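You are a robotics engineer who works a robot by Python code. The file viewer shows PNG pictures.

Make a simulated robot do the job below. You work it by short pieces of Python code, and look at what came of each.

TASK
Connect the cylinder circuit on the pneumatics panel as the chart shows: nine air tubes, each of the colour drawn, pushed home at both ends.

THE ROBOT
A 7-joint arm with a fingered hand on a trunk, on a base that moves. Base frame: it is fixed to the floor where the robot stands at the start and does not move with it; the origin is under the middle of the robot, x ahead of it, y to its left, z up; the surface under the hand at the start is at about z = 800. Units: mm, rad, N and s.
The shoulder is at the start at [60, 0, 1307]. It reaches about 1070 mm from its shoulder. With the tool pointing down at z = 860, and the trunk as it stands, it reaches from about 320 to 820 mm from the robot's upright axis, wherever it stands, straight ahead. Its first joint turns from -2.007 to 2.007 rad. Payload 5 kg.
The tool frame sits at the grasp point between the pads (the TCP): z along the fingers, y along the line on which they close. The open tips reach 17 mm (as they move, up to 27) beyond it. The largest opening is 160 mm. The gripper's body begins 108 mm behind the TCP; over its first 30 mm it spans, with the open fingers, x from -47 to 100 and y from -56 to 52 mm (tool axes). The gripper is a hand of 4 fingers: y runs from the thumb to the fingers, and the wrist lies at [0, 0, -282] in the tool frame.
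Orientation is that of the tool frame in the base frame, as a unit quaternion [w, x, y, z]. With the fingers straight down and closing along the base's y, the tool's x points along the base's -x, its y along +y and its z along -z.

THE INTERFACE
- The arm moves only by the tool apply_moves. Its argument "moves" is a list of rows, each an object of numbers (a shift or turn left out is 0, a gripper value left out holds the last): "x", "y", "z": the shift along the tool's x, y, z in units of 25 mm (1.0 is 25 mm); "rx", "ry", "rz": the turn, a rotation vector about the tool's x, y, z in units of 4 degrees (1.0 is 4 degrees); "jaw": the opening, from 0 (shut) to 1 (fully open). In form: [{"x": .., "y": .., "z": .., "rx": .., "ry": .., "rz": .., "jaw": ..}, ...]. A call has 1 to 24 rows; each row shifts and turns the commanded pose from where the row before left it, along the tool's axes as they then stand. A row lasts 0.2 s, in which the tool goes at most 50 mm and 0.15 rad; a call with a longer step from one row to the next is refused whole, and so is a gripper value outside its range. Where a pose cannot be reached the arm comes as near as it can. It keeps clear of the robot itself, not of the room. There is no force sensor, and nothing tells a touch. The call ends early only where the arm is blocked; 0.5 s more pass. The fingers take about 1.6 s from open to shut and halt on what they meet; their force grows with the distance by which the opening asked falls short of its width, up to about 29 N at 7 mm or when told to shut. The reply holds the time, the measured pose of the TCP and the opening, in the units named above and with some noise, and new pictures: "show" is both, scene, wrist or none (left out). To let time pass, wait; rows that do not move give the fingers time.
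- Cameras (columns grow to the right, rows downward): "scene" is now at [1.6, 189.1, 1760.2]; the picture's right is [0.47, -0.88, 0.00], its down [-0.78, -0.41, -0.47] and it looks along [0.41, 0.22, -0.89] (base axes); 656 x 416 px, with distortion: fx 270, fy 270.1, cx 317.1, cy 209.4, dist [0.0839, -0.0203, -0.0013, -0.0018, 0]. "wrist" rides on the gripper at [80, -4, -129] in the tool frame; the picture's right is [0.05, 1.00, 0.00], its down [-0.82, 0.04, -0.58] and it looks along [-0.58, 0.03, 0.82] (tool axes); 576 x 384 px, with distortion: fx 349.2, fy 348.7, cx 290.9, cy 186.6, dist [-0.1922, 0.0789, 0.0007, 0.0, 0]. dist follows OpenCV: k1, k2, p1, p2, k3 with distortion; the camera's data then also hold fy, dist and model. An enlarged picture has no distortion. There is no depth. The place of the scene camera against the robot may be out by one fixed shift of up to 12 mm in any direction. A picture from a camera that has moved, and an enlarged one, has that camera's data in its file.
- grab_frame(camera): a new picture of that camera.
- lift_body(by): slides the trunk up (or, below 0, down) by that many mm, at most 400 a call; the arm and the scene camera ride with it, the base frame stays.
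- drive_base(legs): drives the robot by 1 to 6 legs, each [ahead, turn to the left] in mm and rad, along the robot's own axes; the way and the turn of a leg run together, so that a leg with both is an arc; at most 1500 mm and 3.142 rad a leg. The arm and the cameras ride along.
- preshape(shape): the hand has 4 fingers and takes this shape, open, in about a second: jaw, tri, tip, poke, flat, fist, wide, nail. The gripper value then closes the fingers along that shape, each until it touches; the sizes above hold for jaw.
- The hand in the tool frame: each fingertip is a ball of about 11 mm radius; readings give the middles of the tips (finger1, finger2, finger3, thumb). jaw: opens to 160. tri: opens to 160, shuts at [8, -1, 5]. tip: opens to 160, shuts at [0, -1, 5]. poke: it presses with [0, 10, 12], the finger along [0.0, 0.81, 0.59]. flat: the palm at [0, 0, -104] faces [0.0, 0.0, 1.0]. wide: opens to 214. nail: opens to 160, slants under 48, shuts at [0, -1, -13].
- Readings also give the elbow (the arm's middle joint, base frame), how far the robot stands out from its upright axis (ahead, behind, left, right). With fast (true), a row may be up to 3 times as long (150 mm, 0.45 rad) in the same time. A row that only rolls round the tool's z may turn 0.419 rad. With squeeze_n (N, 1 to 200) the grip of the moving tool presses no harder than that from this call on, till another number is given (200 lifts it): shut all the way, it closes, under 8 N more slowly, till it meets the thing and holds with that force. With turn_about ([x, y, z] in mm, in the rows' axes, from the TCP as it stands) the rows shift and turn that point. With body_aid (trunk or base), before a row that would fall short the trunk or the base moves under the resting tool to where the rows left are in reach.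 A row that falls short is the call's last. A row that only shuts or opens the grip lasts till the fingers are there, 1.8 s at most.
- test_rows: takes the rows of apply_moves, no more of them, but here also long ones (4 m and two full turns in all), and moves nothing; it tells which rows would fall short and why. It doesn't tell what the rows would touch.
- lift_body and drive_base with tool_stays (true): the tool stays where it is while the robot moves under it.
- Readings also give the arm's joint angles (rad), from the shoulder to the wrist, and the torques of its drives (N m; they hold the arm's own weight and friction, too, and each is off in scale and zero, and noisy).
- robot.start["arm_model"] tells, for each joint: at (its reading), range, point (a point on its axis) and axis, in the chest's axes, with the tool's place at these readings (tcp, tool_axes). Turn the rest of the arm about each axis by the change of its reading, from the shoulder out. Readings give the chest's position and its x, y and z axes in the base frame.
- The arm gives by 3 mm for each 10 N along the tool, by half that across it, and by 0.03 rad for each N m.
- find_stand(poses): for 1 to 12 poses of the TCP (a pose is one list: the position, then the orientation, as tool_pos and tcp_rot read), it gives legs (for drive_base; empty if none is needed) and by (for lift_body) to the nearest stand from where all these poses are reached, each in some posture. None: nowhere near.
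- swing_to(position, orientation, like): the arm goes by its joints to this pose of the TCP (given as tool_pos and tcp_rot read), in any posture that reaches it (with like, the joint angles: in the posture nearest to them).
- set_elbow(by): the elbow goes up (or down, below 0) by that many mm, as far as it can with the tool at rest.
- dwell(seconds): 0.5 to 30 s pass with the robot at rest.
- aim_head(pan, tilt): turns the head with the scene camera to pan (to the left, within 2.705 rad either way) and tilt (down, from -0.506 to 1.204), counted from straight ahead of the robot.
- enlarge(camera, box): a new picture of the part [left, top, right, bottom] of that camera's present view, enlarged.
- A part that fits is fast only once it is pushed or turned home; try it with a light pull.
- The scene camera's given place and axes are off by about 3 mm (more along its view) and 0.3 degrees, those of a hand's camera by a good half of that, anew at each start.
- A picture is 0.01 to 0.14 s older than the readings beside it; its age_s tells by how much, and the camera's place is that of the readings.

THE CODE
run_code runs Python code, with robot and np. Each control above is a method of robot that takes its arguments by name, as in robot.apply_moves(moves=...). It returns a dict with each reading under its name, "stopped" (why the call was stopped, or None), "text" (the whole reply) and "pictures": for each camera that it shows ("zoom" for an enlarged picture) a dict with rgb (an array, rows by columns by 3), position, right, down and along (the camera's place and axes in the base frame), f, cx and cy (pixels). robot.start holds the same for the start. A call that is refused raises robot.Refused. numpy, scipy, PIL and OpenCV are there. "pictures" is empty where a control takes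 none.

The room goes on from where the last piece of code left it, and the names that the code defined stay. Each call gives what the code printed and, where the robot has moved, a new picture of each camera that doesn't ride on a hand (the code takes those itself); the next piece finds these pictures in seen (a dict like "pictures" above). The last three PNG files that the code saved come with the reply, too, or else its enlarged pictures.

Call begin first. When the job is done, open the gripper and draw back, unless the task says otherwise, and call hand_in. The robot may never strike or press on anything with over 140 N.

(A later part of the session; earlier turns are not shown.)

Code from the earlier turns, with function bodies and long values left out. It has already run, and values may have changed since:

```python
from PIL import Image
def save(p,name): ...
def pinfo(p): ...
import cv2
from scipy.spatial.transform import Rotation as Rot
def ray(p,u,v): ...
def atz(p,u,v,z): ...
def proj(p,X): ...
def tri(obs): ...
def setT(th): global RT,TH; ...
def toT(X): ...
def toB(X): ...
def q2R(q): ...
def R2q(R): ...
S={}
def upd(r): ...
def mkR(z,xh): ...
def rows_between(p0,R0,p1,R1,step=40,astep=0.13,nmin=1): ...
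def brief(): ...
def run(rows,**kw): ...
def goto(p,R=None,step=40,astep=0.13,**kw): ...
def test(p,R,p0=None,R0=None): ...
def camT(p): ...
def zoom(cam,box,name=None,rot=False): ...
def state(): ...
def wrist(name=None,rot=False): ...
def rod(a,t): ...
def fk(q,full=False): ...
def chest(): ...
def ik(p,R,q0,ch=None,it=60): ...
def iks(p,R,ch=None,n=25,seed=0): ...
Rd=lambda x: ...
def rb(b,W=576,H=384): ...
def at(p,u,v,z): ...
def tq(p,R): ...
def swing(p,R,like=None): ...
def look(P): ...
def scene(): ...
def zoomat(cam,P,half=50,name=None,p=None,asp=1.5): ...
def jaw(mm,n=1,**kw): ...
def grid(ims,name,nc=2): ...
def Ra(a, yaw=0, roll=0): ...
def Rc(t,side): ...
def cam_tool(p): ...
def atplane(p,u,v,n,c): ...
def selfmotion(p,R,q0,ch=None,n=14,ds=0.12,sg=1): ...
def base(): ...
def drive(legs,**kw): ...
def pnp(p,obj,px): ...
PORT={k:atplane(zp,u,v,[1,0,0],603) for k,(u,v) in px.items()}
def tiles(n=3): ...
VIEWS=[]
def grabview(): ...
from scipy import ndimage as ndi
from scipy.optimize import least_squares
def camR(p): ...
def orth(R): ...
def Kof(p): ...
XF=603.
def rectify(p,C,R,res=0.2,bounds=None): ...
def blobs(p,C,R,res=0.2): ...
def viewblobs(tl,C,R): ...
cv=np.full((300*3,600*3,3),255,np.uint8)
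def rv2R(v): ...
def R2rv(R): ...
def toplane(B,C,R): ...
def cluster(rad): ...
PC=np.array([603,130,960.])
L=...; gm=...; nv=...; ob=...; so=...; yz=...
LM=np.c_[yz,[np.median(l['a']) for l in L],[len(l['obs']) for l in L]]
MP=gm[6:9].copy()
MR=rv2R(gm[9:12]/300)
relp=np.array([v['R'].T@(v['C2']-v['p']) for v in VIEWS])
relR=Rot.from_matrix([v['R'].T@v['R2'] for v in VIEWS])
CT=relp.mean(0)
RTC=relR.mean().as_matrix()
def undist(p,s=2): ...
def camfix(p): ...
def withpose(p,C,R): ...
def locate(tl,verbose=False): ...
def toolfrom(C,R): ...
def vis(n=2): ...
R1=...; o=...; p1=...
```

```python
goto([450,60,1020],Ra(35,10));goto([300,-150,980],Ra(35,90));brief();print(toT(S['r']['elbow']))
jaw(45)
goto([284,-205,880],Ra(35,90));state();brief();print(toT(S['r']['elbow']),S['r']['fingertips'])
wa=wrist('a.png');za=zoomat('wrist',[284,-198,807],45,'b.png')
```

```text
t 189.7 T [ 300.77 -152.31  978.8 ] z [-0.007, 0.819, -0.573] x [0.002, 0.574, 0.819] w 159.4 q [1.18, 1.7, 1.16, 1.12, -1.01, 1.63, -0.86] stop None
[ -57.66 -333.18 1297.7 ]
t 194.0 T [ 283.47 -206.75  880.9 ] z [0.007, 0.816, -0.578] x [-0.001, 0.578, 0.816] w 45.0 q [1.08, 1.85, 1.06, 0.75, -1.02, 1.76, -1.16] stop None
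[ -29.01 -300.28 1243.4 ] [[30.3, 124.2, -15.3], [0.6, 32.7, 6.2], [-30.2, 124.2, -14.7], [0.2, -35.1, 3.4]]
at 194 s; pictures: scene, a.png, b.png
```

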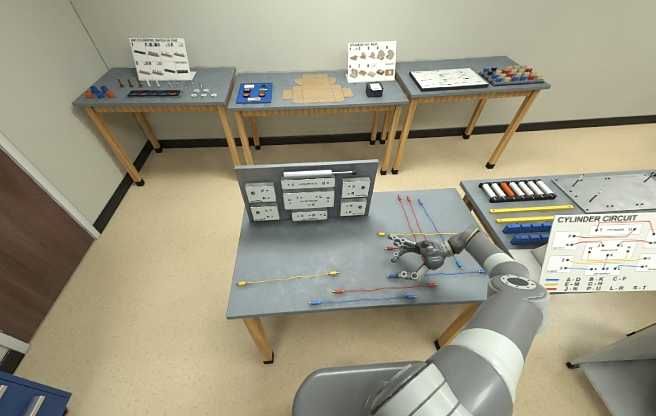

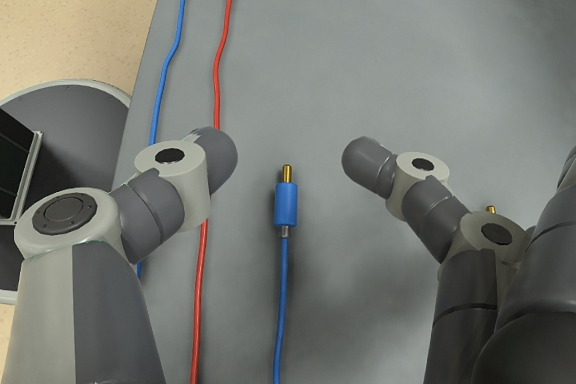

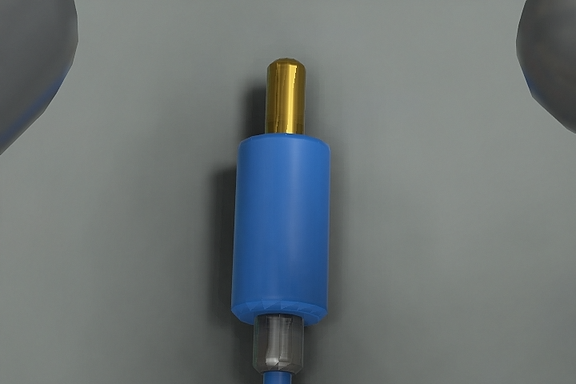

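```python
def fixp(p): return withpose(p,*camfix(p))
PV=[fixp(zoomat('wrist',[284,-198,807],45))]
goto([284,-185,860],Ra(55,90));state();PV.append(fixp(zoomat('wrist',[284,-198,807],48)))
goto([284,-198,900],Ra(40,40));goto([270,-198,860],Ra(25,20));state();brief();PV.append(fixp(zoomat('wrist',[284,-198,807],48)))
grid([cv2.resize(p['rgb'],None,fx=1.5,fy=1.5,interpolation=cv2.INTER_CUBIC) for p in PV],'a.png')
for p in PV: print(p['position'],p['f'],proj(p,[284,-198,807]))
```

```text
t 202.3 T [ 270.41 -197.29  858.7 ] z [0.848, 0.311, -0.429] x [0.403, 0.146, 0.903] w 45.0 q [1.52, 1.69, 0.62, 1.77, 1.36, 0.53, -1.96] stop None
[ 278.97 -267.03 1019.52] 1471.4 [[283.37 185.45]]
[ 279.98 -194.28 1011.03] 1377.6 [[285.16 183.96]]
[ 191.3  -224.23  985.74] 1377.6 [[284.87 185.3 ]]
at 202 s; pictures: scene, a.png
```

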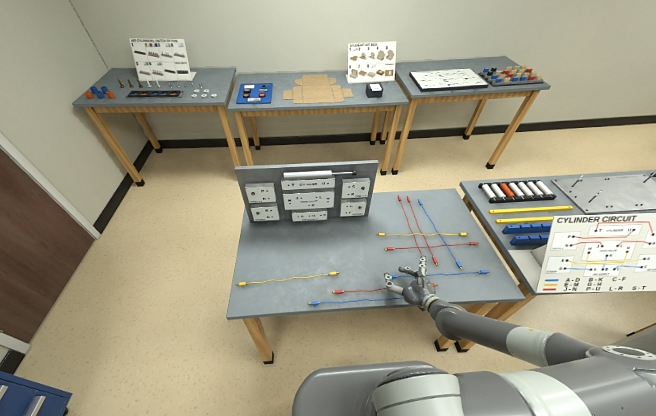

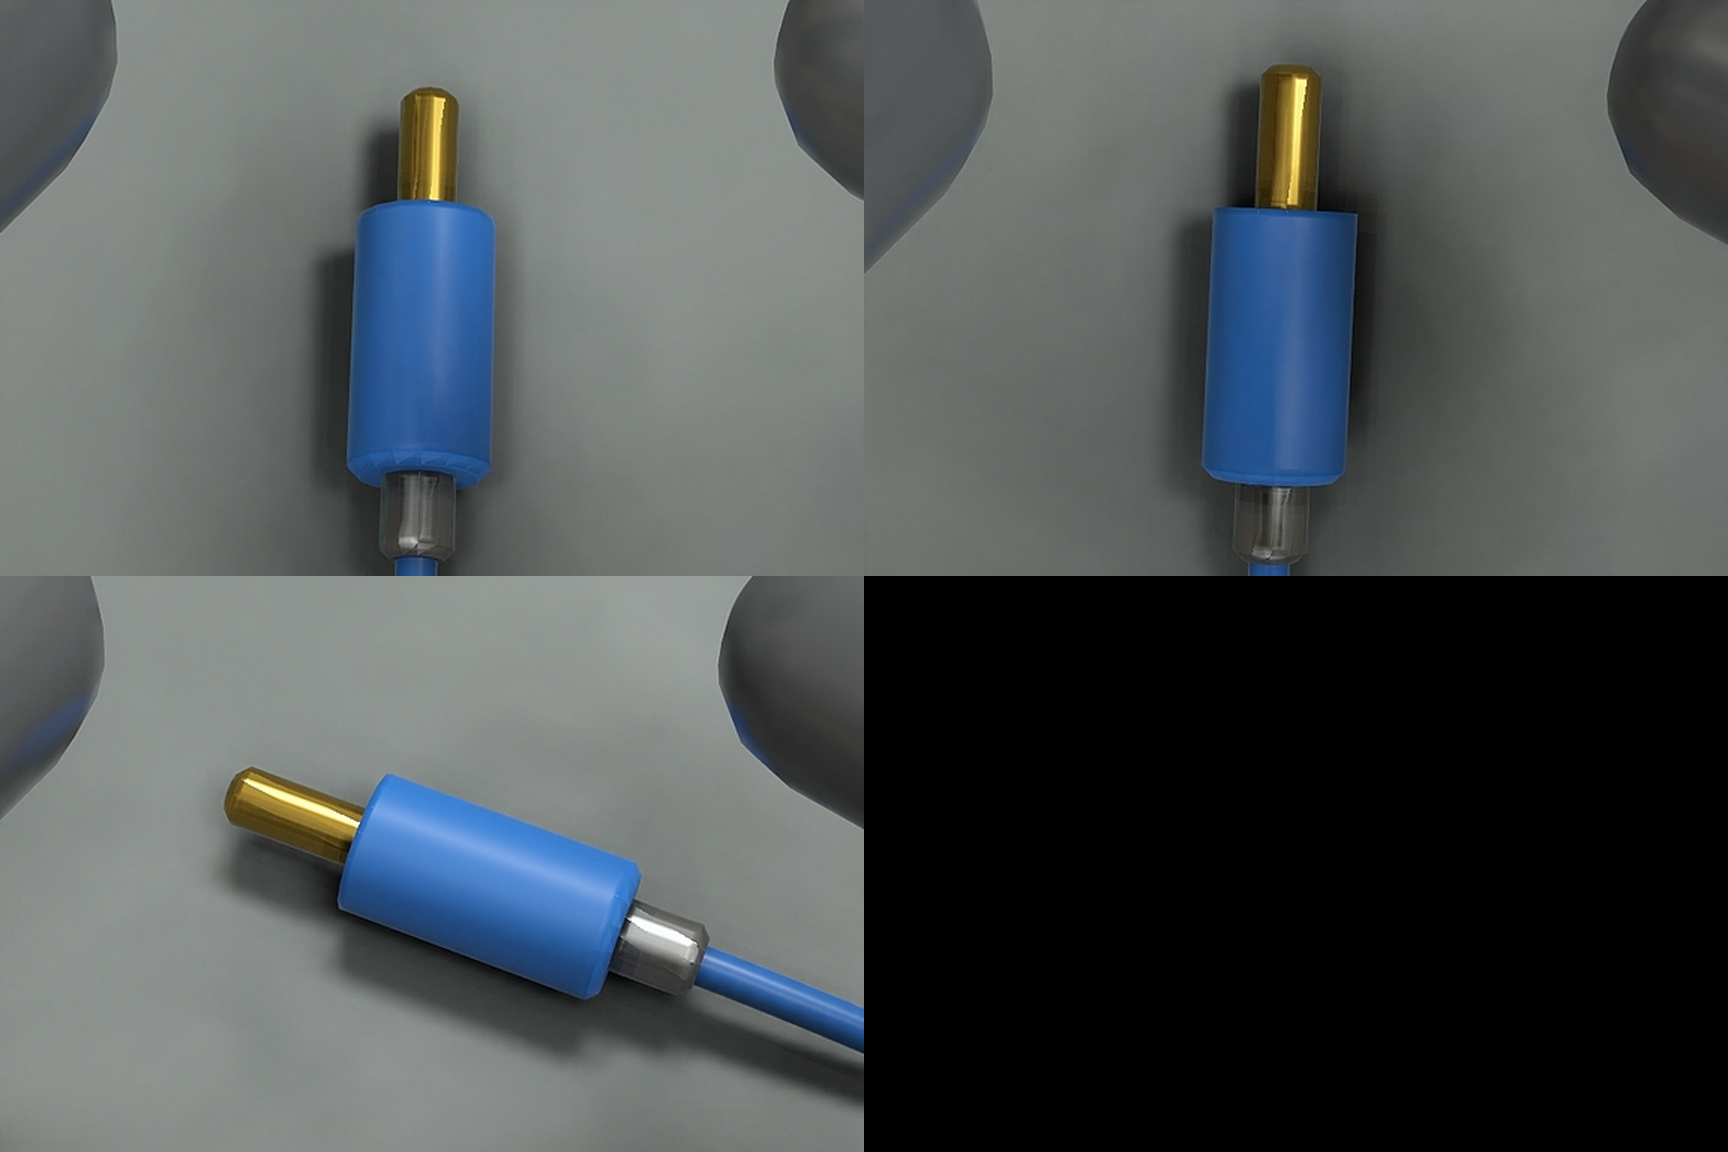

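```python
PG=dict(rb=7.0,lb=26.0,rp=3.0,lp=14.0,cf=0.5,cr=1.2,cp=1.1)
def chroma(rgb,col):
    im=rgb.astype(np.float32);R,G,B=im[...,0],im[...,1],im[...,2]
    if col=='b': return B-R
    if col=='r': return R-G
    return (R+G)/2-B-5
def pp(p,X):
    c=(np.atleast_2d(X)-p['position'])@camR(p);return np.c_[p['f']*c[:,0]/c[:,2]+p['cx'],p.get('fy',p['f'])*c[:,1]/c[:,2]+p['cy']]
def contour(p,F,a,g=PG):
    # 3D contour samples: (point, outward 3D hint, part)
    v=np.array(p['position'])-F;vp=v-a*(v@a);D=np.linalg.norm(vp);e1=vp/D;e2=np.cross(a,e1);P=[];N=[];T=[]
    def side(r,ss,t):
        for sg in(1,-1):
            n=e1*(r/D)+sg*e2*np.sqrt(1-(r/D)**2)
            for s in ss: P.append(F+a*s+n*r);N.append(n);T.append(t)
    def arc(r,s,far,dirn,ths,t):
        for th in ths:
            n=(-1 if far else 1)*e1*np.cos(th)+e2*np.sin(th);P.append(F+a*s+n*r);N.append(a*dirn);T.append(t)
    side(g['rb'],np.linspace(-g['lb']+2.5,-1.5,22),0)
    side(g['rp'],np.linspace(5,g['lp']-2,8),1)
    behind=(v@a)<0
    rear=(v+a*g['lb'])@a<0
    th=np.radians([-62,-56,-50,-44,-38,38,44,50,56,62])
    arc(g['rb']-g['cf']*0.5,-g['cf']*0.3,not behind,1,th,2)
    arc(g['rb']-g['cr'],-g['lb'],rear,-1,np.radians([-62,-57,-52,-47,47,52,57,62]),3)
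    arc(g['rp']-g['cp'],g['lp'],not (v-a*g['lp'])@a<0,1,np.radians([-45,-30,-15,0,15,30,45]),4)
    return np.array(P),np.array(N),np.array(T)
def edges(p,maps,P,N,T,a,rng):
    u=pp(p,P);ua=pp(p,P+a)-u;ua/=np.linalg.norm(ua,axis=1)[:,None];un=pp(p,P+N)-u
    n=np.where((T<2)[:,None],np.c_[-ua[:,1],ua[:,0]],ua);n*=np.sign((n*un).sum(1))[:,None]
    ts=np.arange(-rng-6,rng+6.01,0.5);out=np.full(len(P),np.nan)
    for i in range(len(P)):
        m=maps[1] if T[i] in(1,4) else maps[0];xy=u[i]+ts[:,None]*n[i]
        if xy.min()<0 or xy[:,0].max()>m.shape[1]-1 or xy[:,1].max()>m.shape[0]-1: continue
        pr=ndi.map_coordinates(m,[xy[:,1],xy[:,0]],order=1)
        lg=np.log(np.maximum(pr,0)+22);sc=np.array([lg[k-8:k-1].mean()-lg[k+2:k+9].mean() for k in range(12,len(ts)-12)])
        k=int(np.argmax(sc-0.004*np.abs(ts[12:-12])))+12
        if sc[k-12]<0.3: continue
        gr=np.maximum(pr[k-7:k+6]-pr[k-5:k+8],0)**2;out[i]=(gr*ts[k-6:k+7]).sum()/max(gr.sum(),1e-6)
    return u+n*out[:,None],n
def axis_of(yaw,pitch): return np.array([np.cos(yaw)*np.cos(pitch),np.sin(yaw)*np.cos(pitch),np.sin(pitch)])
def fitplug(p,col,F,a,prior=None,rngs=(22,10,4,3),g=PG,use=None):
    maps=[cv2.GaussianBlur(chroma(p['rgb'],col),(0,0),0.8),cv2.GaussianBlur(chroma(p['rgb'],'y'),(0,0),0.8)]
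    x=np.r_[F,np.arctan2(a[1],a[0])*30,np.arcsin(a[2])*30]
    for rng in rngs:
        a=axis_of(x[3]/30,x[4]/30);P,N,T=contour(p,x[:3],a,g);E,n=edges(p,maps,P,N,T,a,rng);ok=~np.isnan(E[:,0])
        if use is not None: ok&=use(P,T,x[:3],a)
        def res(x):
            a=axis_of(x[3]/30,x[4]/30);P=contour(p,x[:3],a,g)[0];r=((pp(p,P)-E)*n).sum(1)[ok]/0.7
            return np.r_[r,prior(x[:3],a)] if prior else r
        so=least_squares(res,x,loss='cauchy',f_scale=max(1,rng/4));x=so.x
    a=axis_of(x[3]/30,x[4]/30);r=so.fun[:ok.sum()]*0.7
    return x[:3],a,dict(E=E[ok],T=T[ok],r=r,n=int((np.abs(r)<1.5).sum()))
def drawfit(p,F,a,info=None,extra=None,s=1.5):
    im=cv2.resize(p['rgb'],None,fx=s,fy=s,interpolation=cv2.INTER_CUBIC).copy();f=lambda u:(int(round((u[0]+.5)*s-.5)),int(round((u[1]+.5)*s-.5)))
    if F is not None:
        for u in pp(p,contour(p,F,a)[0]): cv2.circle(im,f(u),1,(0,255,0),-1)
    if info:
        for u in info['E']: cv2.circle(im,f(u),1,(255,0,255),-1)
    if extra is not None:
        for u in pp(p,extra): cv2.circle(im,f(u),1,(0,255,255),-1)
    return im
ims=[]
for p in PV:
    for pr in (lambda F,a:[(F[2]-807)/0.01,a[2]/0.0003],None):
        F,a,info=fitplug(p,'b',np.array([284,-186,807.]),axis_of(np.pi/2,0),pr)
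        print(F,np.degrees([np.arctan2(a[1],a[0]),np.arcsin(a[2])]),info['n'],[round(float(np.median(info['r'][info['T']==t])),2) for t in range(5)])
    ims.append(drawfit(p,F,a,info))
grid(ims,'a.png')
```

```text
numpy/_core/fromnumeric.py:3860: RuntimeWarning: Mean of empty slice.
  return _methods._mean(a, axis=axis, dtype=dtype,
numpy/_core/_methods.py:144: RuntimeWarning: invalid value encountered in scalar divide
  ret = ret.dtype.type(ret / rcount)
[ 284.   -845.87  807.  ] [90.01 -0.  ] 0 [nan, nan, nan, nan, nan]
[ 283.84 -192.61  808.91] [89.93 -1.89] 77 [0.06, 0.97, -0.22, -3.28, -0.01]
[ 283.07 -167.18  807.  ] [89.77  0.  ] 0 [nan, nan, nan, nan, nan]
[ 283.1  -253.82  804.93] [ 89.54 -14.08] 0 [nan, nan, nan, nan, nan]
[  283.98 -1627.66   807.  ] [90.03  0.  ] 0 [nan, nan, nan, nan, nan]
[ 215.41 -572.01  936.66] [ 79.68 -18.94] 0 [nan, nan, nan, nan, nan]
at 202 s; pictures: a.png
```

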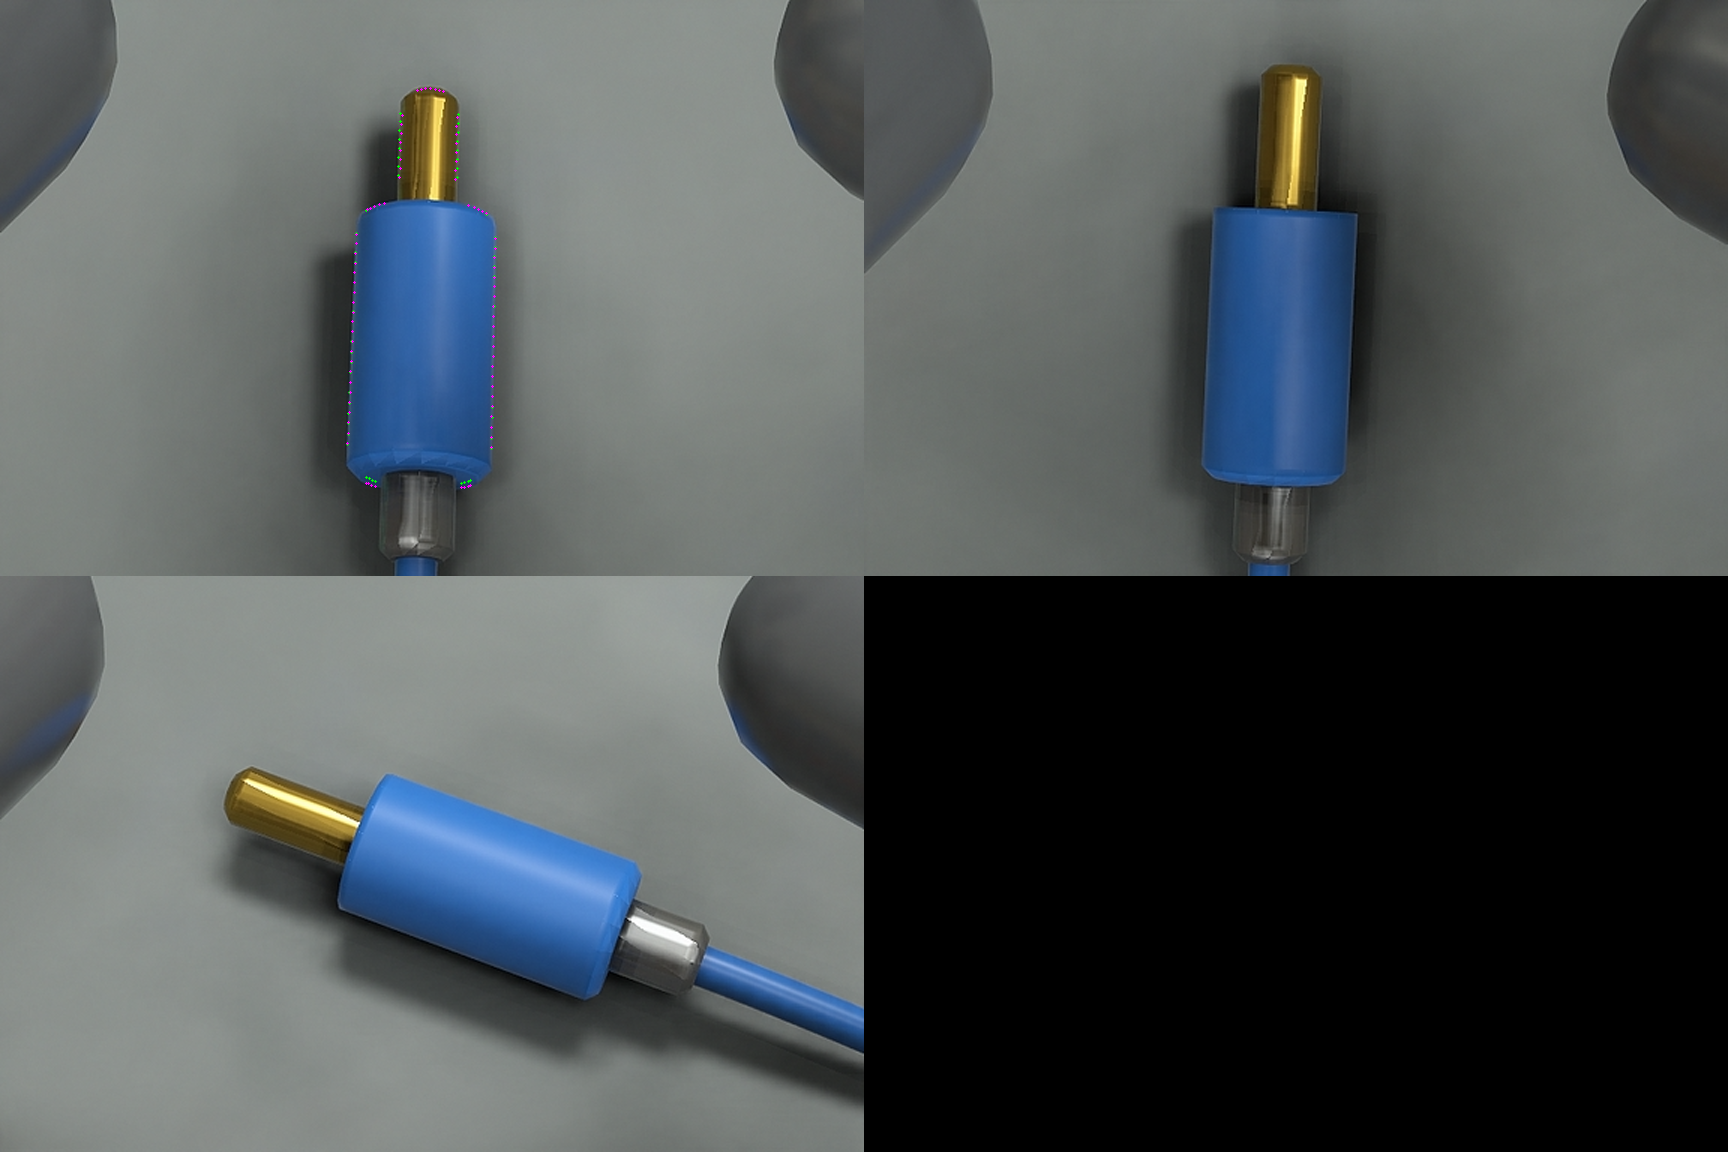

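```python
def bodymask(rgb,col):
    im=rgb.astype(np.float32);R,G,B=im[...,0],im[...,1],im[...,2]
    if col=='b': return (B-R>25)&(B>1.45*R)&(B>G)
    if col=='r': return (R-G>25)&(R>1.7*G)
    return (G-B>25)&(G>1.7*B)&(G>0.62*R)
def bodies(p,col,z=807.):
    # plug bodies lying at height z: list of (centre, axis), the axis signed by the longer tail of the tube
    o,d=np.array(p['position']),np.array(p['along']);q=p if p.get('dist') is None else undist(p)
    H,W=q['rgb'].shape[:2];c=atz(q,W/2,H/2,z);s=q['f']/np.linalg.norm(c-o)
    m=bodymask(q['rgb'],col).astype(np.uint8);k=max(3,int(1.2*s))|1;m=cv2.morphologyEx(m,cv2.MORPH_CLOSE,np.ones((k,k)))
    k=max(3,int(8.5*s))|1;mo=cv2.morphologyEx(m,cv2.MORPH_OPEN,cv2.getStructuringElement(cv2.MORPH_ELLIPSE,(k,k)))
    n,lab,st,ce=cv2.connectedComponentsWithStats(mo);out=[];br=bodymask(q['rgb'],'y')
    for i in range(1,n):
        v,u=np.nonzero(lab==i);D=np.c_[(u-q['cx'])/q['f'],(v-q['cy'])/q.get('fy',q['f']),np.ones(len(u))]@camR(q).T
        P=o+D*((z-o[2])/D[:,2])[:,None];c=P.mean(0);w,V=np.linalg.eigh(np.cov(P[:,:2].T));a=np.r_[V[:,1],0]
        if not 4.5<np.sqrt(w[1])<12: continue
        def sc(a):
            e=np.cross(a,[0,0,1]);U=pp(q,np.array([c+a*t+e*l for t in np.linspace(15,21,8) for l in(-2,-1,0,1,2)])).astype(int)
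            ok=(U[:,0]>=0)&(U[:,0]<W)&(U[:,1]>=0)&(U[:,1]<H);return br[U[ok,1],U[ok,0]].sum()
        if sc(-a)>sc(a): a=-a
        out.append((c,a))
    return out
ZT=800.
def tableprior(F0):
    return lambda F,a:[(F[2]-ZT-7)/0.05,a[2]/0.002,(F[0]-F0[0])/5,(F[1]-F0[1])/5]
def weak(F0,a0,sp=5,sa=0.2):
    return lambda F,a:np.r_[(F-F0)/sp,(a-a0)/sa]
ims=[];fits=[]
for p in PV:
    c,a0=bodies(p,'b')[0];F0=c+13*a0
    for pr in (tableprior(F0),weak(F0,a0)):
        F,a,info=fitplug(p,'b',F0,a0,pr,rngs=(12,5,3))
        print(F,np.degrees([np.arctan2(a[1],a[0]),np.arcsin(a[2])]),info['n'],[round(float(np.median(info['r'][info['T']==t])),2) for t in range(5)])
    fits.append((F,a));ims.append(drawfit(p,F,a,info))
grid(ims,'a.png')
print(tri([(p,*pp(p,F-13*a)[0]) for p,(F,a) in zip(PV,fits)]))
```

```text
[ 283.89 -191.86  807.02] [89.92 -1.42] 77 [-0.38, 0.81, -0.14, -4.9, -0.1]
[ 283.84 -192.6   808.88] [89.93 -1.83] 77 [0.04, 0.97, -0.23, -3.3, -0.06]
[ 283.02 -191.35  807.03] [89.88 -0.02] 77 [-0.4, 1.03, 0.04, -4.35, -0.28]
[ 283.01 -191.53  809.22] [89.78 -1.58] 80 [0.18, 1.15, -0.14, -1.55, -0.15]
[ 283.08 -191.54  807.03] [89.68 -0.03] 77 [-0.43, 0.93, -0.02, -4.46, -0.15]
[ 281.87 -192.15  809.38] [88.85 -1.65] 82 [0.29, 1.23, -0.11, -0.73, -0.41]
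(array([ 283.45, -204.71,  806.2 ]), [0.4, 0.4, 0.0])
at 202 s; pictures: a.png
```

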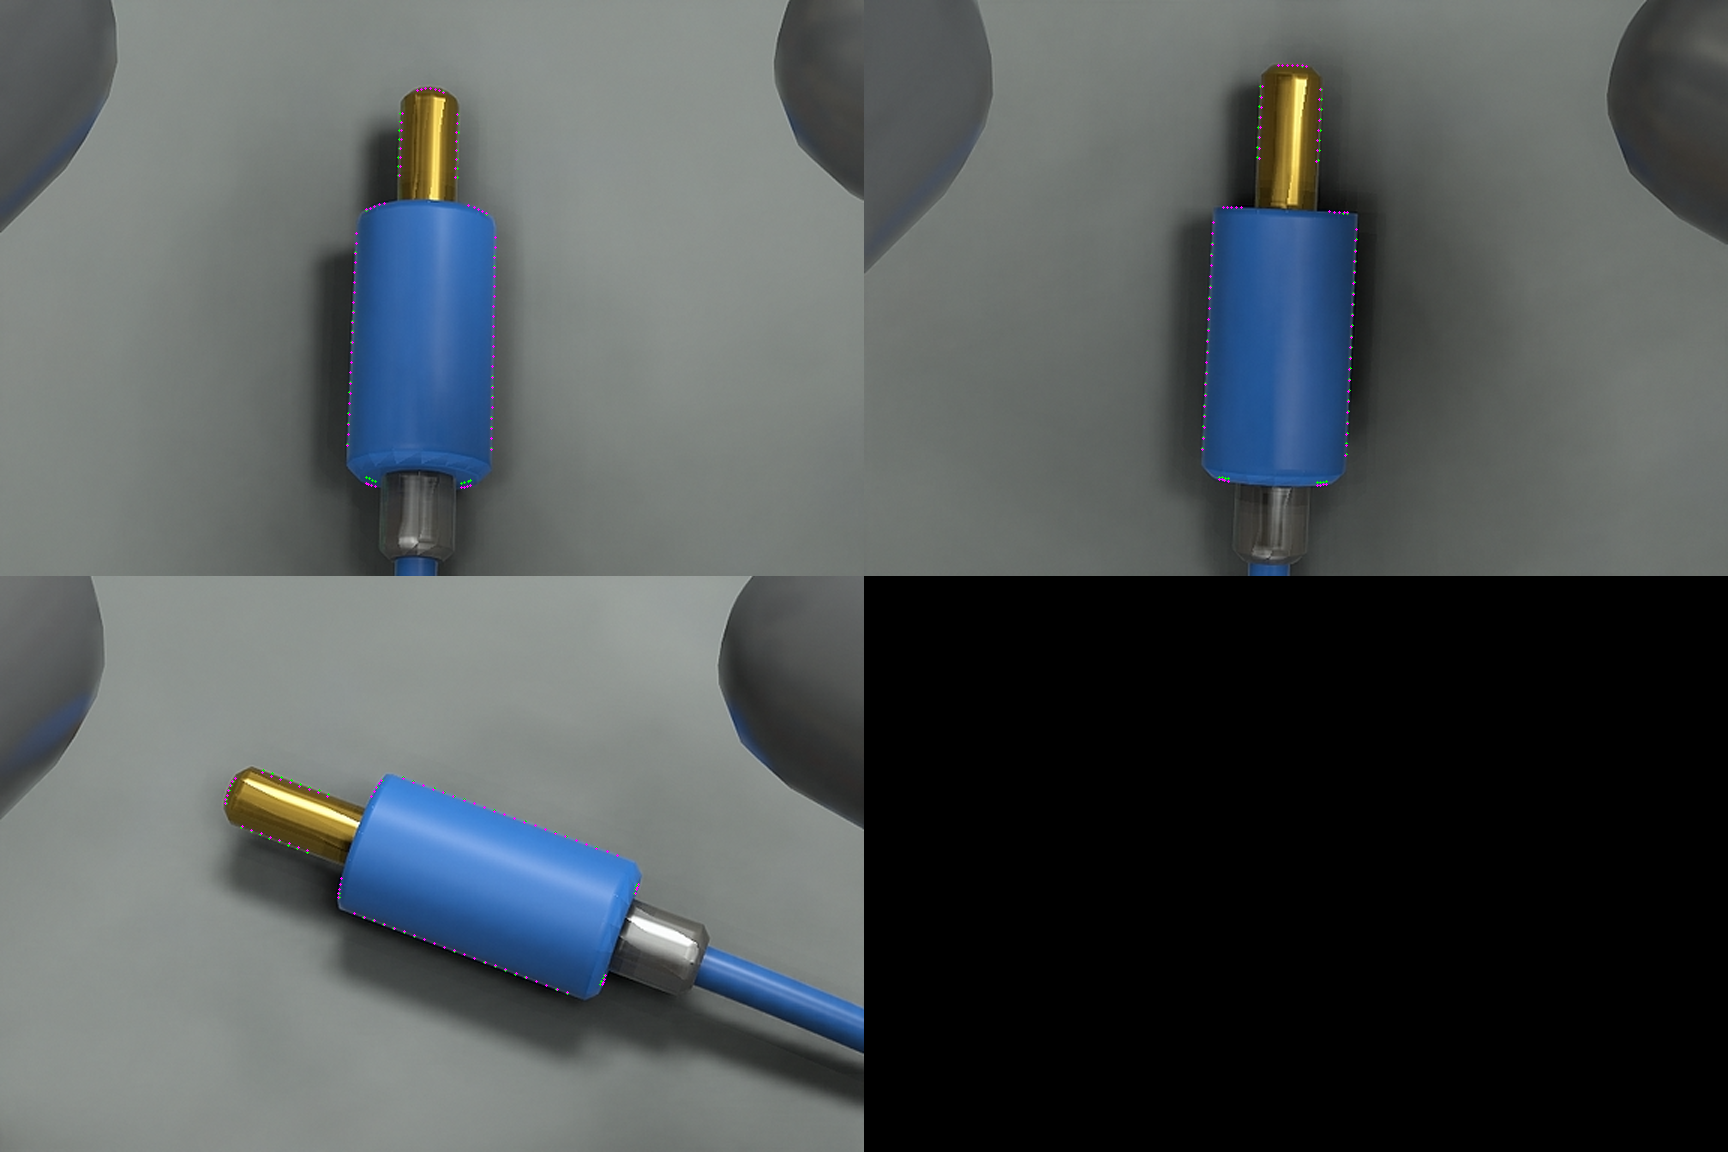

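```python
PG.update(rb=7.06,lb=26.7,rp=2.86,lp=14.05);ZT=799.6
for p,(F0,a0) in zip(PV,fits):
    F,a,info=fitplug(p,'b',F0,a0,weak(F0,a0),rngs=(12,5,3));print(F,np.degrees([np.arctan2(a[1],a[0]),np.arcsin(a[2])]),info['n'],[round(float(np.median(info['r'][info['T']==t])),2) for t in range(5)])
PINCH=np.array([0,-1.0,4.9]);THB=np.array([0,-19,3.6])
def rel(dp,R=None,step=40,astep=0.13,nmin=1,**kw):
    return run(rows_between(S['p'],S['R'],S['p']+np.array(dp,float),S['R'] if R is None else R,step,astep,nmin),**kw)
def settle(n=1): return run([dict(x=0)]*n)
def seeplug(col,near,half=42):
    # fit a plug on the table; returns front-face centre and axis in T, and the tool pose that goes with that picture
    w=wrist();p=fixp(zoomat('wrist',near,half,p=w));bs=bodies(p,col,ZT+7)
    if not bs: return None
    c,a0=min(bs,key=lambda b:np.linalg.norm(b[0]-near));F0=c+13*a0
    F,a,info=fitplug(p,col,F0,a0,lambda F,a:[(F[2]-ZT-7)/0.12,a[2]/0.01,(F[0]-F0[0])/5,(F[1]-F0[1])/5],rngs=(14,6,3))
    tp,tR=toolfrom(np.array(p['position']),camR(p))
    return dict(F=F,a=a,info=info,p=p,tp=tp,tR=tR,yaw=float(np.degrees(np.arctan2(a[1],a[0]))))
def grasp_pose(F,yaw,A=36,roll=6,sg=15.5,dz=0.3):
    R=Ra(A,yaw-2,roll);a=axis_of(np.radians(yaw),0);c=F-sg*a
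    P=c-R@PINCH;P[2]=F[2]-7+11+dz-(R@THB)[2];return P,R
def showtip(P,R): return {n:np.round(P+R@np.array(v),1).tolist() for n,v in dict(f1=[30,124,-15],f3=[-30,124,-15],f2=[0,25,6.2],th=[0,-27,3.6]).items()}
jaw(28)
Pg,Rg=grasp_pose(np.array([283.4,-191.6,806.6]),90);print(Pg,showtip(Pg,Rg))
goto(Pg+[0,0,80],Rg);goto(Pg+[0,0,25],Rg,step=15);settle();brief()
o=seeplug('b',np.array([283.4,-200,806.6]));print(o['F'],o['yaw'],o['info']['n'],o['tp']);Image.fromarray(drawfit(o['p'],o['F'],o['a'],o['info'])).save('a.png');wrist('b.png')
```

```text
[ 283.88 -191.97  807.29] [89.93 -0.97] 85 [0.07, -0.04, -0.16, -0.2, -0.1]
[ 283.04 -191.33  806.85] [89.8   0.29] 85 [-0.05, 0.01, 0.02, 0.05, -0.0]
[ 283.03 -191.55  807.07] [89.85  0.05] 85 [-0.02, -0.06, 0.0, 0.03, 0.0]
[ 283.95 -211.09  814.99] {'f1': [403.9, -209.8, 860.9], 'f3': [407.8, -245.2, 812.6], 'f2': [309.4, -207.0, 814.0], 'th': [257.4, -207.2, 810.1]}
t 207.8 T [ 283.55 -210.92  840.8 ] z [0.09, 0.81, -0.58] x [-0.061, 0.586, 0.808] w 27.4 q [0.83, 1.73, 0.22, 0.71, -0.02, 1.67, -1.56] stop None
[ 285.34 -191.54  806.82] 89.79117438983097 78 [ 282.7  -212.16  839.01]
at 208 s; pictures: scene, a.png, b.png
```

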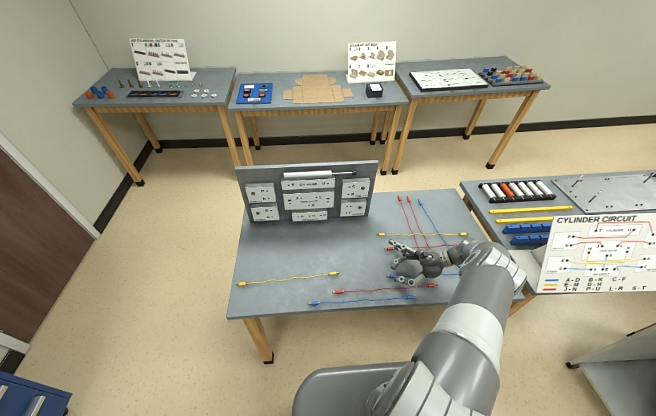

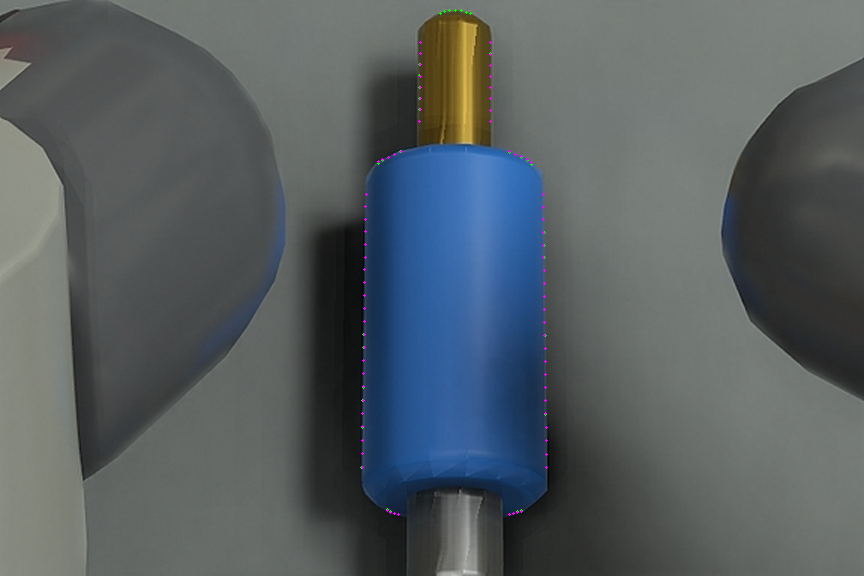

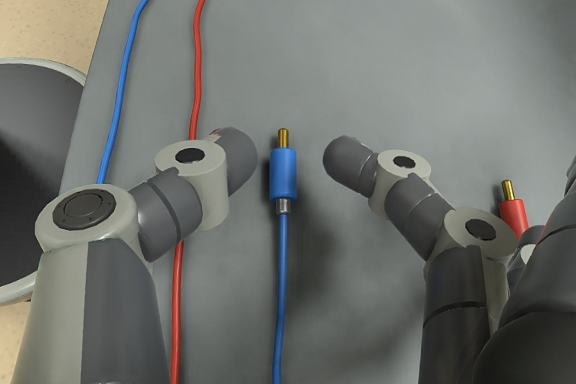

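```python
def descend(col,F,A=36,roll=6,sg=15.5,dz=0.3,hs=(6,0)):
    for h in hs:
        o=seeplug(col,F-6*axis_of(np.radians(S.get('yaw',0)),0),half=50)
        F=o['F'];S['yaw']=o['yaw'];Pg,Rg=grasp_pose(F,o['yaw'],A,roll,sg,dz)
        dR=Rg@o['tR'].T;dp=Pg+[0,0,h]-o['tp']
        print('plug',F,round(o['yaw'],1),o['info']['n'],'move',dp)
        rel(dp,dR@S['R'],step=8);settle()
    o=seeplug(col,F-6*axis_of(np.radians(S['yaw']),0),half=50);Pg,Rg=grasp_pose(o['F'],o['yaw'],A,roll,sg,dz);print('left over',Pg-o['tp'])
    return o
S['yaw']=90
o=descend('b',o['F']);print(S['r']['fingertips'])
def intool(o): return o['tR'].T@(o['F']-o['tp']),o['tR'].T@o['a']
print('before',intool(o))
ims=[drawfit(o['p'],o['F'],o['a'],o['info'],s=1)]
BOX=[208,95,364,199]
def inhand(col,Ft,at,sp=4,box=BOX,rngs=(25,10,4,3)):
    p=zoom('wrist',box);q=withpose(p,CT,RTC)
    F,a,info=fitplug(q,col,Ft,at,weak(Ft,at,sp,0.15),rngs=rngs);return F,a,info,q
r=jaw(0,2,squeeze_n=12);print(r['width'],r['fingertips'])
ims.append(zoom('wrist',BOX)['rgb'])
r=jaw(0,2,squeeze_n=200);print(r['width'],r['fingertips'])
ims.append(zoom('wrist',BOX)['rgb'])
rel([0,0,30],step=6);settle();brief();print(S['r']['fingertips'])
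ims.append(zoom('wrist',BOX)['rgb']);grid(ims,'a.png');wrist('b.png');zoomat('scene',S['p'],22,'c.png')
```

```text
plug [ 285.36 -191.5   806.6 ] 89.7 85 move [  3.12   1.17 -18.01]
plug [ 284.66 -190.82  808.05] 89.8 85 move [-0.91  0.19 -5.99]
left over [-0.79  0.54 -2.66]
[[29.5, 125.2, -15.7], [-0.1, 26.0, 5.7], [-29.7, 125.3, -15.5], [0.7, -26.3, 3.8]]
before (array([ 3.02, -3.24, 22.48]), array([ 0.59, -0.04,  0.81]))
5.5 [[29.8, 115.0, -6.7], [0.8, 11.1, 5.6], [-30.3, 116.0, -8.0], [0.1, -15.4, 3.9]]
3.0 [[30.2, 95.5, 3.7], [-0.1, 8.3, 4.1], [-29.8, 102.6, 1.2], [-0.4, -8.8, 1.7]]
t 215.4 T [ 285.02 -210.66  846.9 ] z [0.095, 0.805, -0.585] x [-0.059, 0.592, 0.804] w 0.0 q [0.83, 1.7, 0.23, 0.74, -0.01, 1.65, -1.55] stop None
[[30.2, 107.6, -0.6], [-1.0, 5.8, 6.4], [-30.2, 103.7, 2.6], [0.4, -8.7, 2.1]]
at 215 s; pictures: scene, a.png, b.png, c.png
```

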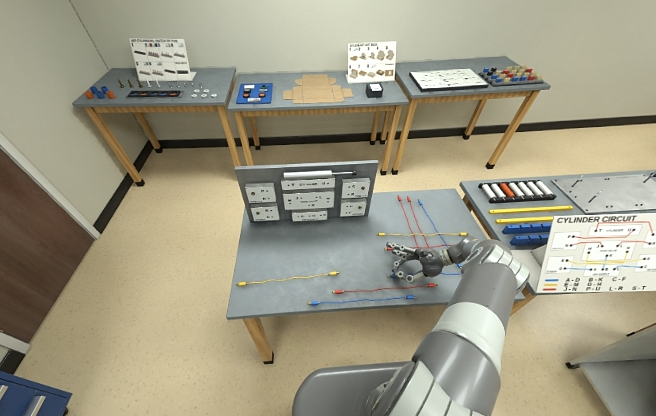

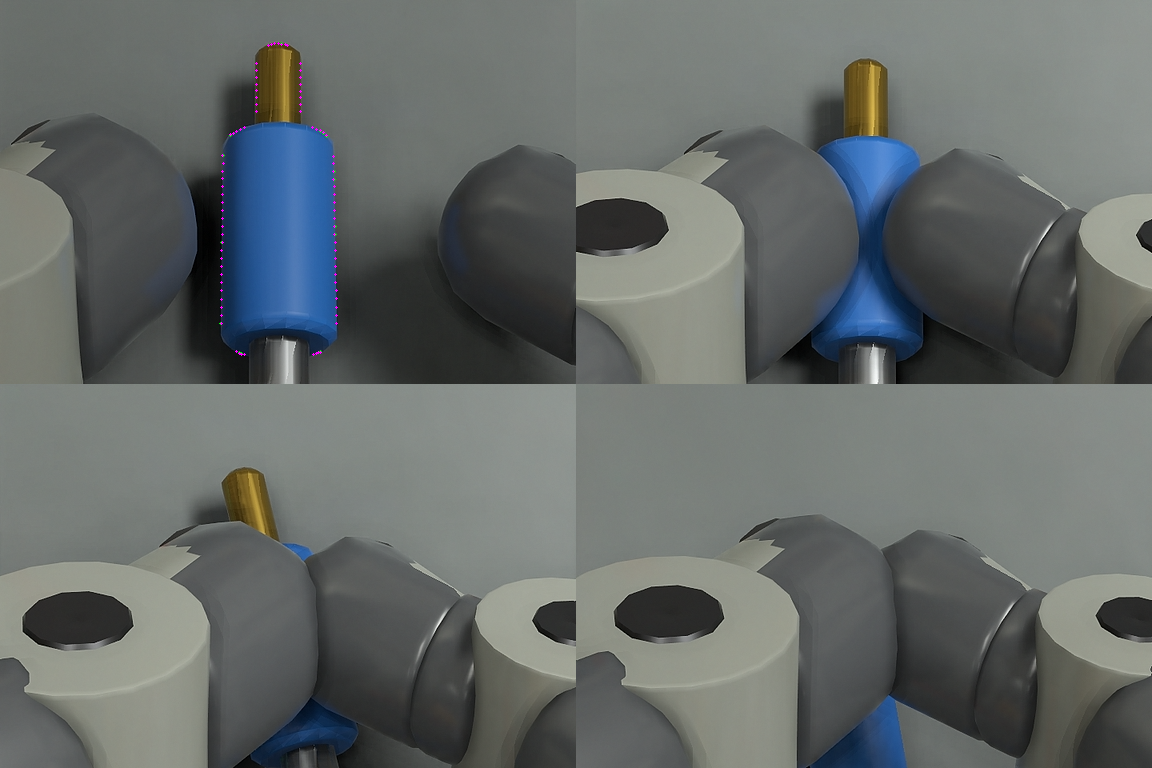

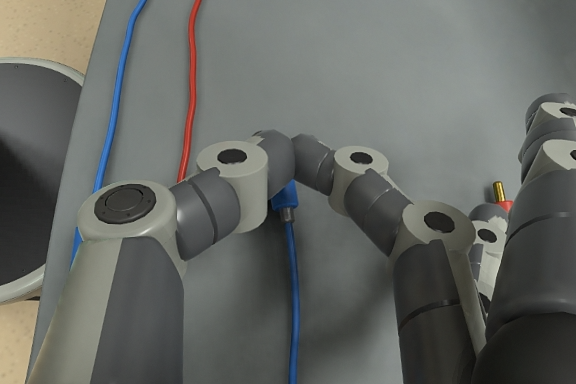

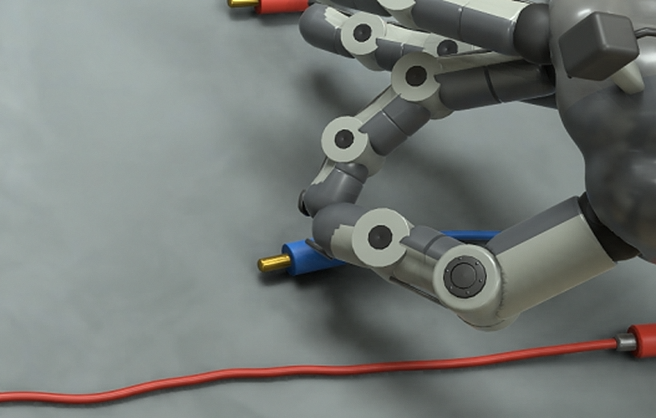

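```python
for sq in (2,4,8,12,20):
    jaw(20);r=jaw(0,4,squeeze_n=sq);print(sq,r['width'],r['fingertips'],r['time'])
for mm in (20,10,4):
    r=jaw(mm,2);print('open',mm,r['width'],r['fingertips'])
jaw(28,2)
o=seeplug('b',np.array([284,-204,806.6]),half=50);print(o['F'],o['yaw']);wrist('a.png')
```

```text
2 0.0 [[30.0, 115.3, -7.4], [0.6, 8.4, 6.1], [-30.7, 118.3, -10.1], [0.0, -12.1, 4.6]] 218.6
4 0.0 [[30.1, 108.2, -2.2], [-0.5, 6.7, 6.1], [-29.8, 110.9, -4.4], [0.0, -11.7, 3.6]] 221.5
8 0.0 [[30.0, 108.3, -1.6], [0.8, 8.1, 6.5], [-29.6, 106.8, -1.4], [-0.5, -10.6, 4.3]] 224.7
12 0.2 [[30.0, 104.7, -0.8], [-0.3, 8.9, 5.7], [-29.9, 107.4, -0.4], [0.0, -8.7, 4.5]] 227.9
20 0.0 [[29.7, 106.8, -0.9], [0.0, 6.7, 6.5], [-30.1, 104.6, 0.6], [-0.2, -9.8, 3.4]] 230.9
open 20 20.1 [[30.6, 125.6, -15.1], [0.5, 19.3, 5.6], [-29.9, 123.2, -13.3], [-0.1, -22.5, 4.4]]
open 10 8.9 [[30.2, 119.5, -10.9], [-0.4, 13.4, 6.3], [-29.9, 118.5, -9.0], [-0.2, -16.3, 3.0]]
open 4 4.8 [[30.1, 122.7, -12.2], [-0.7, 11.8, 5.8], [-29.3, 121.8, -12.2], [0.0, -13.8, 3.9]]
[ 285.52 -194.5   807.05] 98.94347516374731
at 236 s; pictures: scene, a.png
```

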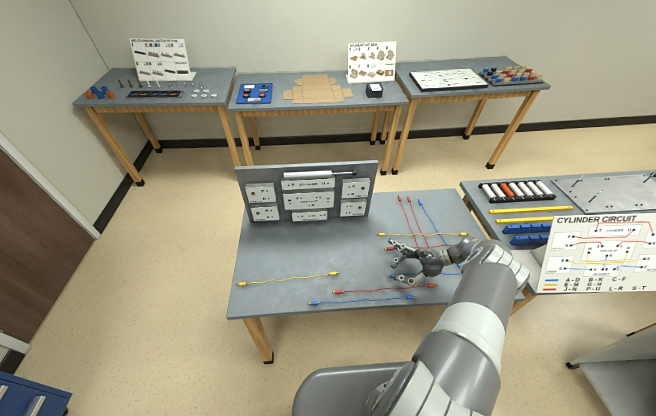

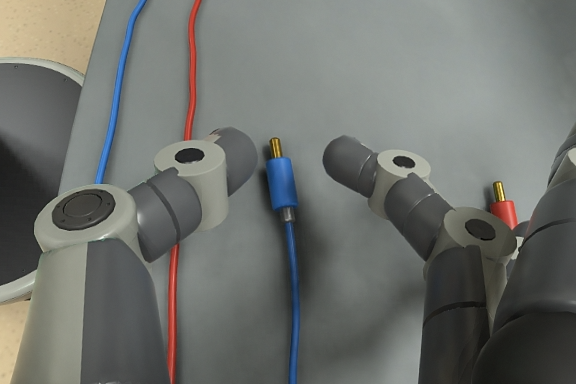

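```python
for mm in (16,12,8,4,1):
    jaw(24,2,squeeze_n=200);r=jaw(mm,1);a1=r['fingertips'];r=upd(robot.dwell(seconds=1.5));print('open',mm,r['width'],a1[0],a1[2],'->',r['fingertips'])
jaw(28,2)
```

```text
open 16 15.7 [29.8, 124.3, -15.0] [-29.8, 123.1, -13.2] -> [[29.8, 124.3, -15.0], [0.1, 19.0, 7.2], [-29.7, 124.4, -14.9], [0.5, -21.4, 4.6]]
open 12 13.0 [30.3, 124.2, -13.6] [-29.9, 124.1, -13.6] -> [[31.1, 122.4, -13.1], [0.3, 16.5, 6.6], [-29.8, 122.7, -13.5], [-0.1, -19.0, 3.8]]
open 8 8.1 [30.1, 118.2, -8.6] [-30.2, 115.3, -7.1] -> [[30.3, 124.3, -15.0], [0.3, 13.8, 5.9], [-29.7, 125.2, -14.7], [0.5, -16.6, 3.5]]
open 4 3.3 [29.8, 123.2, -12.2] [-29.7, 125.2, -14.7] -> [[29.8, 123.2, -12.2], [0.0, 11.5, 5.5], [-29.7, 125.2, -14.7], [-0.4, -15.1, 4.6]]
open 1 0.0 [30.1, 121.0, -11.4] [-29.7, 123.8, -14.4] -> [[29.2, 97.8, 3.9], [-0.2, 7.6, 6.3], [-31.0, 94.4, 3.7], [-0.4, -8.2, 4.2]]
at 255 s; pictures: scene
```

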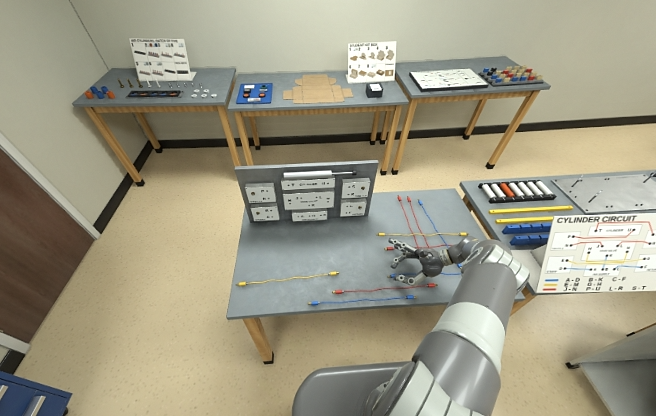

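```python
def grasp_pose(F,yaw,A=45,roll=3.5,sg=17,dz=0.0):
    R=Ra(A,yaw-2.5*np.cos(np.radians(A)),roll);a=axis_of(np.radians(yaw),0);c=F-sg*a
    P=c-R@np.array([0,0,4.9]);P[2]=F[2]-7+12+dz-(R@THB)[2];return P,R
S['yaw']=o['yaw'];F=o['F']
Pg,Rg=grasp_pose(F,o['yaw'],75,1,14)
goto(Pg+[0,0,28],Rg);settle();brief()
o=descend('b',F,75,1,14,dz=-0.5);print(S['r']['fingertips'],S['r']['joint torques'])
print('before',intool(o));ims=[drawfit(o['p'],o['F'],o['a'],o['info'],s=1)]
r=jaw(0,3,squeeze_n=4);print(r['width'],r['fingertips'])
ims.append(zoom('wrist',BOX)['rgb'])
rel([0,0,20],step=5);settle();brief();print(S['r']['fingertips'])
ims.append(zoom('wrist',BOX)['rgb']);ims.append(zoomat('scene',S['p'],20)['rgb']);grid(ims,'a.png')
```

```text
t 257.0 T [ 288.8  -209.25  843.7 ] z [-0.022, 0.264, -0.964] x [-0.142, 0.954, 0.264] w 26.7 q [0.53, 1.28, 0.04, 1.36, 0.1, 0.78, -1.11] stop None
plug [ 284.85 -194.97  806.61] 98.8 85 move [ -0.09   1.82 -21.56]
plug [ 285.26 -194.44  808.1 ] 98.8 85 move [-0.77  0.34 -4.71]
left over [ 0.46  0.16 -2.74]
[[29.8, 124.7, -15.4], [-0.4, 24.3, 6.0], [-29.8, 125.1, -15.2], [-0.5, -25.9, 3.9]] [-0.61, -27.34, 1.47, -6.1, 0.26, 0.01, 0.05]
before (array([12.07,  0.3 , 14.58]), array([ 0.98, -0.01,  0.22]))
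5.4 [[29.8, 107.8, -2.3], [-0.2, 7.7, 6.0], [-29.9, 110.8, -3.2], [0.4, -16.5, 3.2]]
t 263.3 T [ 289.16 -207.4   837.5 ] z [-0.024, 0.254, -0.967] x [-0.144, 0.956, 0.255] w 0.2 q [0.52, 1.3, 0.04, 1.36, 0.1, 0.76, -1.1] stop None
[[31.0, 112.0, -4.8], [-0.2, 6.8, 6.2], [-30.2, 113.9, -6.0], [0.0, -12.0, 4.0]]
at 263 s; pictures: scene, a.png
```

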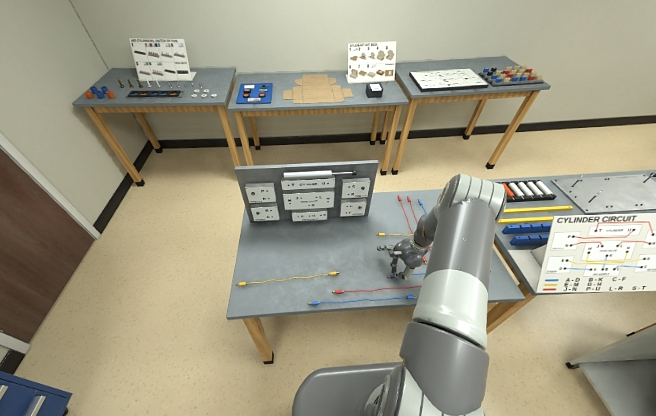

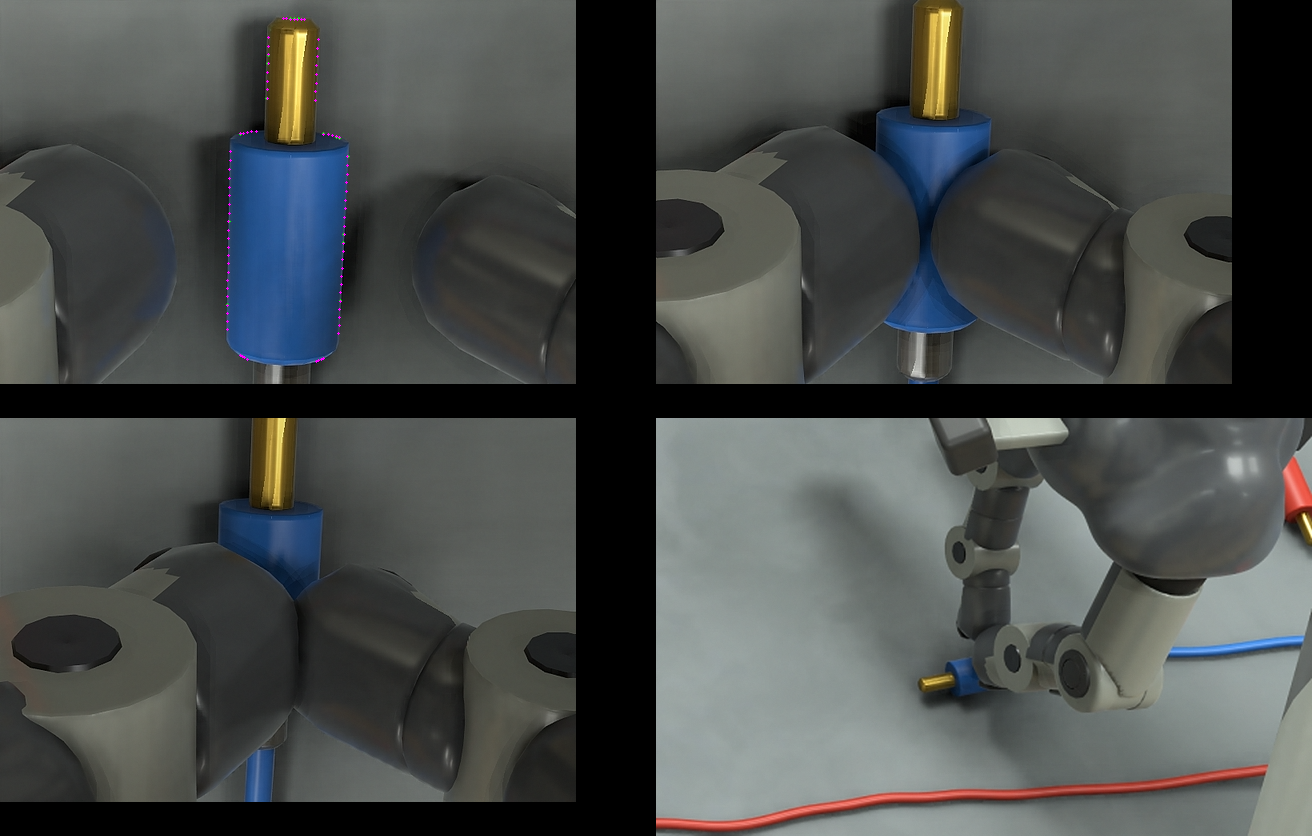

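```python
jaw(28,1,squeeze_n=200)
rel([0,0,120]);goto([330,-60,1250],Ra(20,70));brief()
s=look([300,50,1400]);hc=np.array(s['position']);print(hc)
Pv=np.array([230,120,1480.]);d=hc-Pv;d/=np.linalg.norm(d)
zv=np.array([0.3,1,0.]);zv-=d*(zv@d);Rv=mkR(zv,d);print(Rv)
print(test(Pv,Rv)['text'])
```

```text
t 267.7 T [ 328.34  -60.94 1251.  ] z [0.325, 0.881, -0.345] x [0.122, 0.322, 0.939] w 27.1 q [0.88, 0.78, 0.38, 1.72, 0.54, 1.5, -1.24] stop None
[-260.01  143.81 1868.2 ]
[[-0.78  0.61  0.14]
 [ 0.04 -0.18  0.98]
 [ 0.62  0.78  0.12]]
every row is in reach
fingertips at the last pose, as now bent (base frame): [[149.0, 254.0, 1595.0], [98.0, 259.0, 1501.0], [185.0, 284.0, 1558.0], [70.0, 242.0, 1461.0]]
at 269 s; pictures: scene
```

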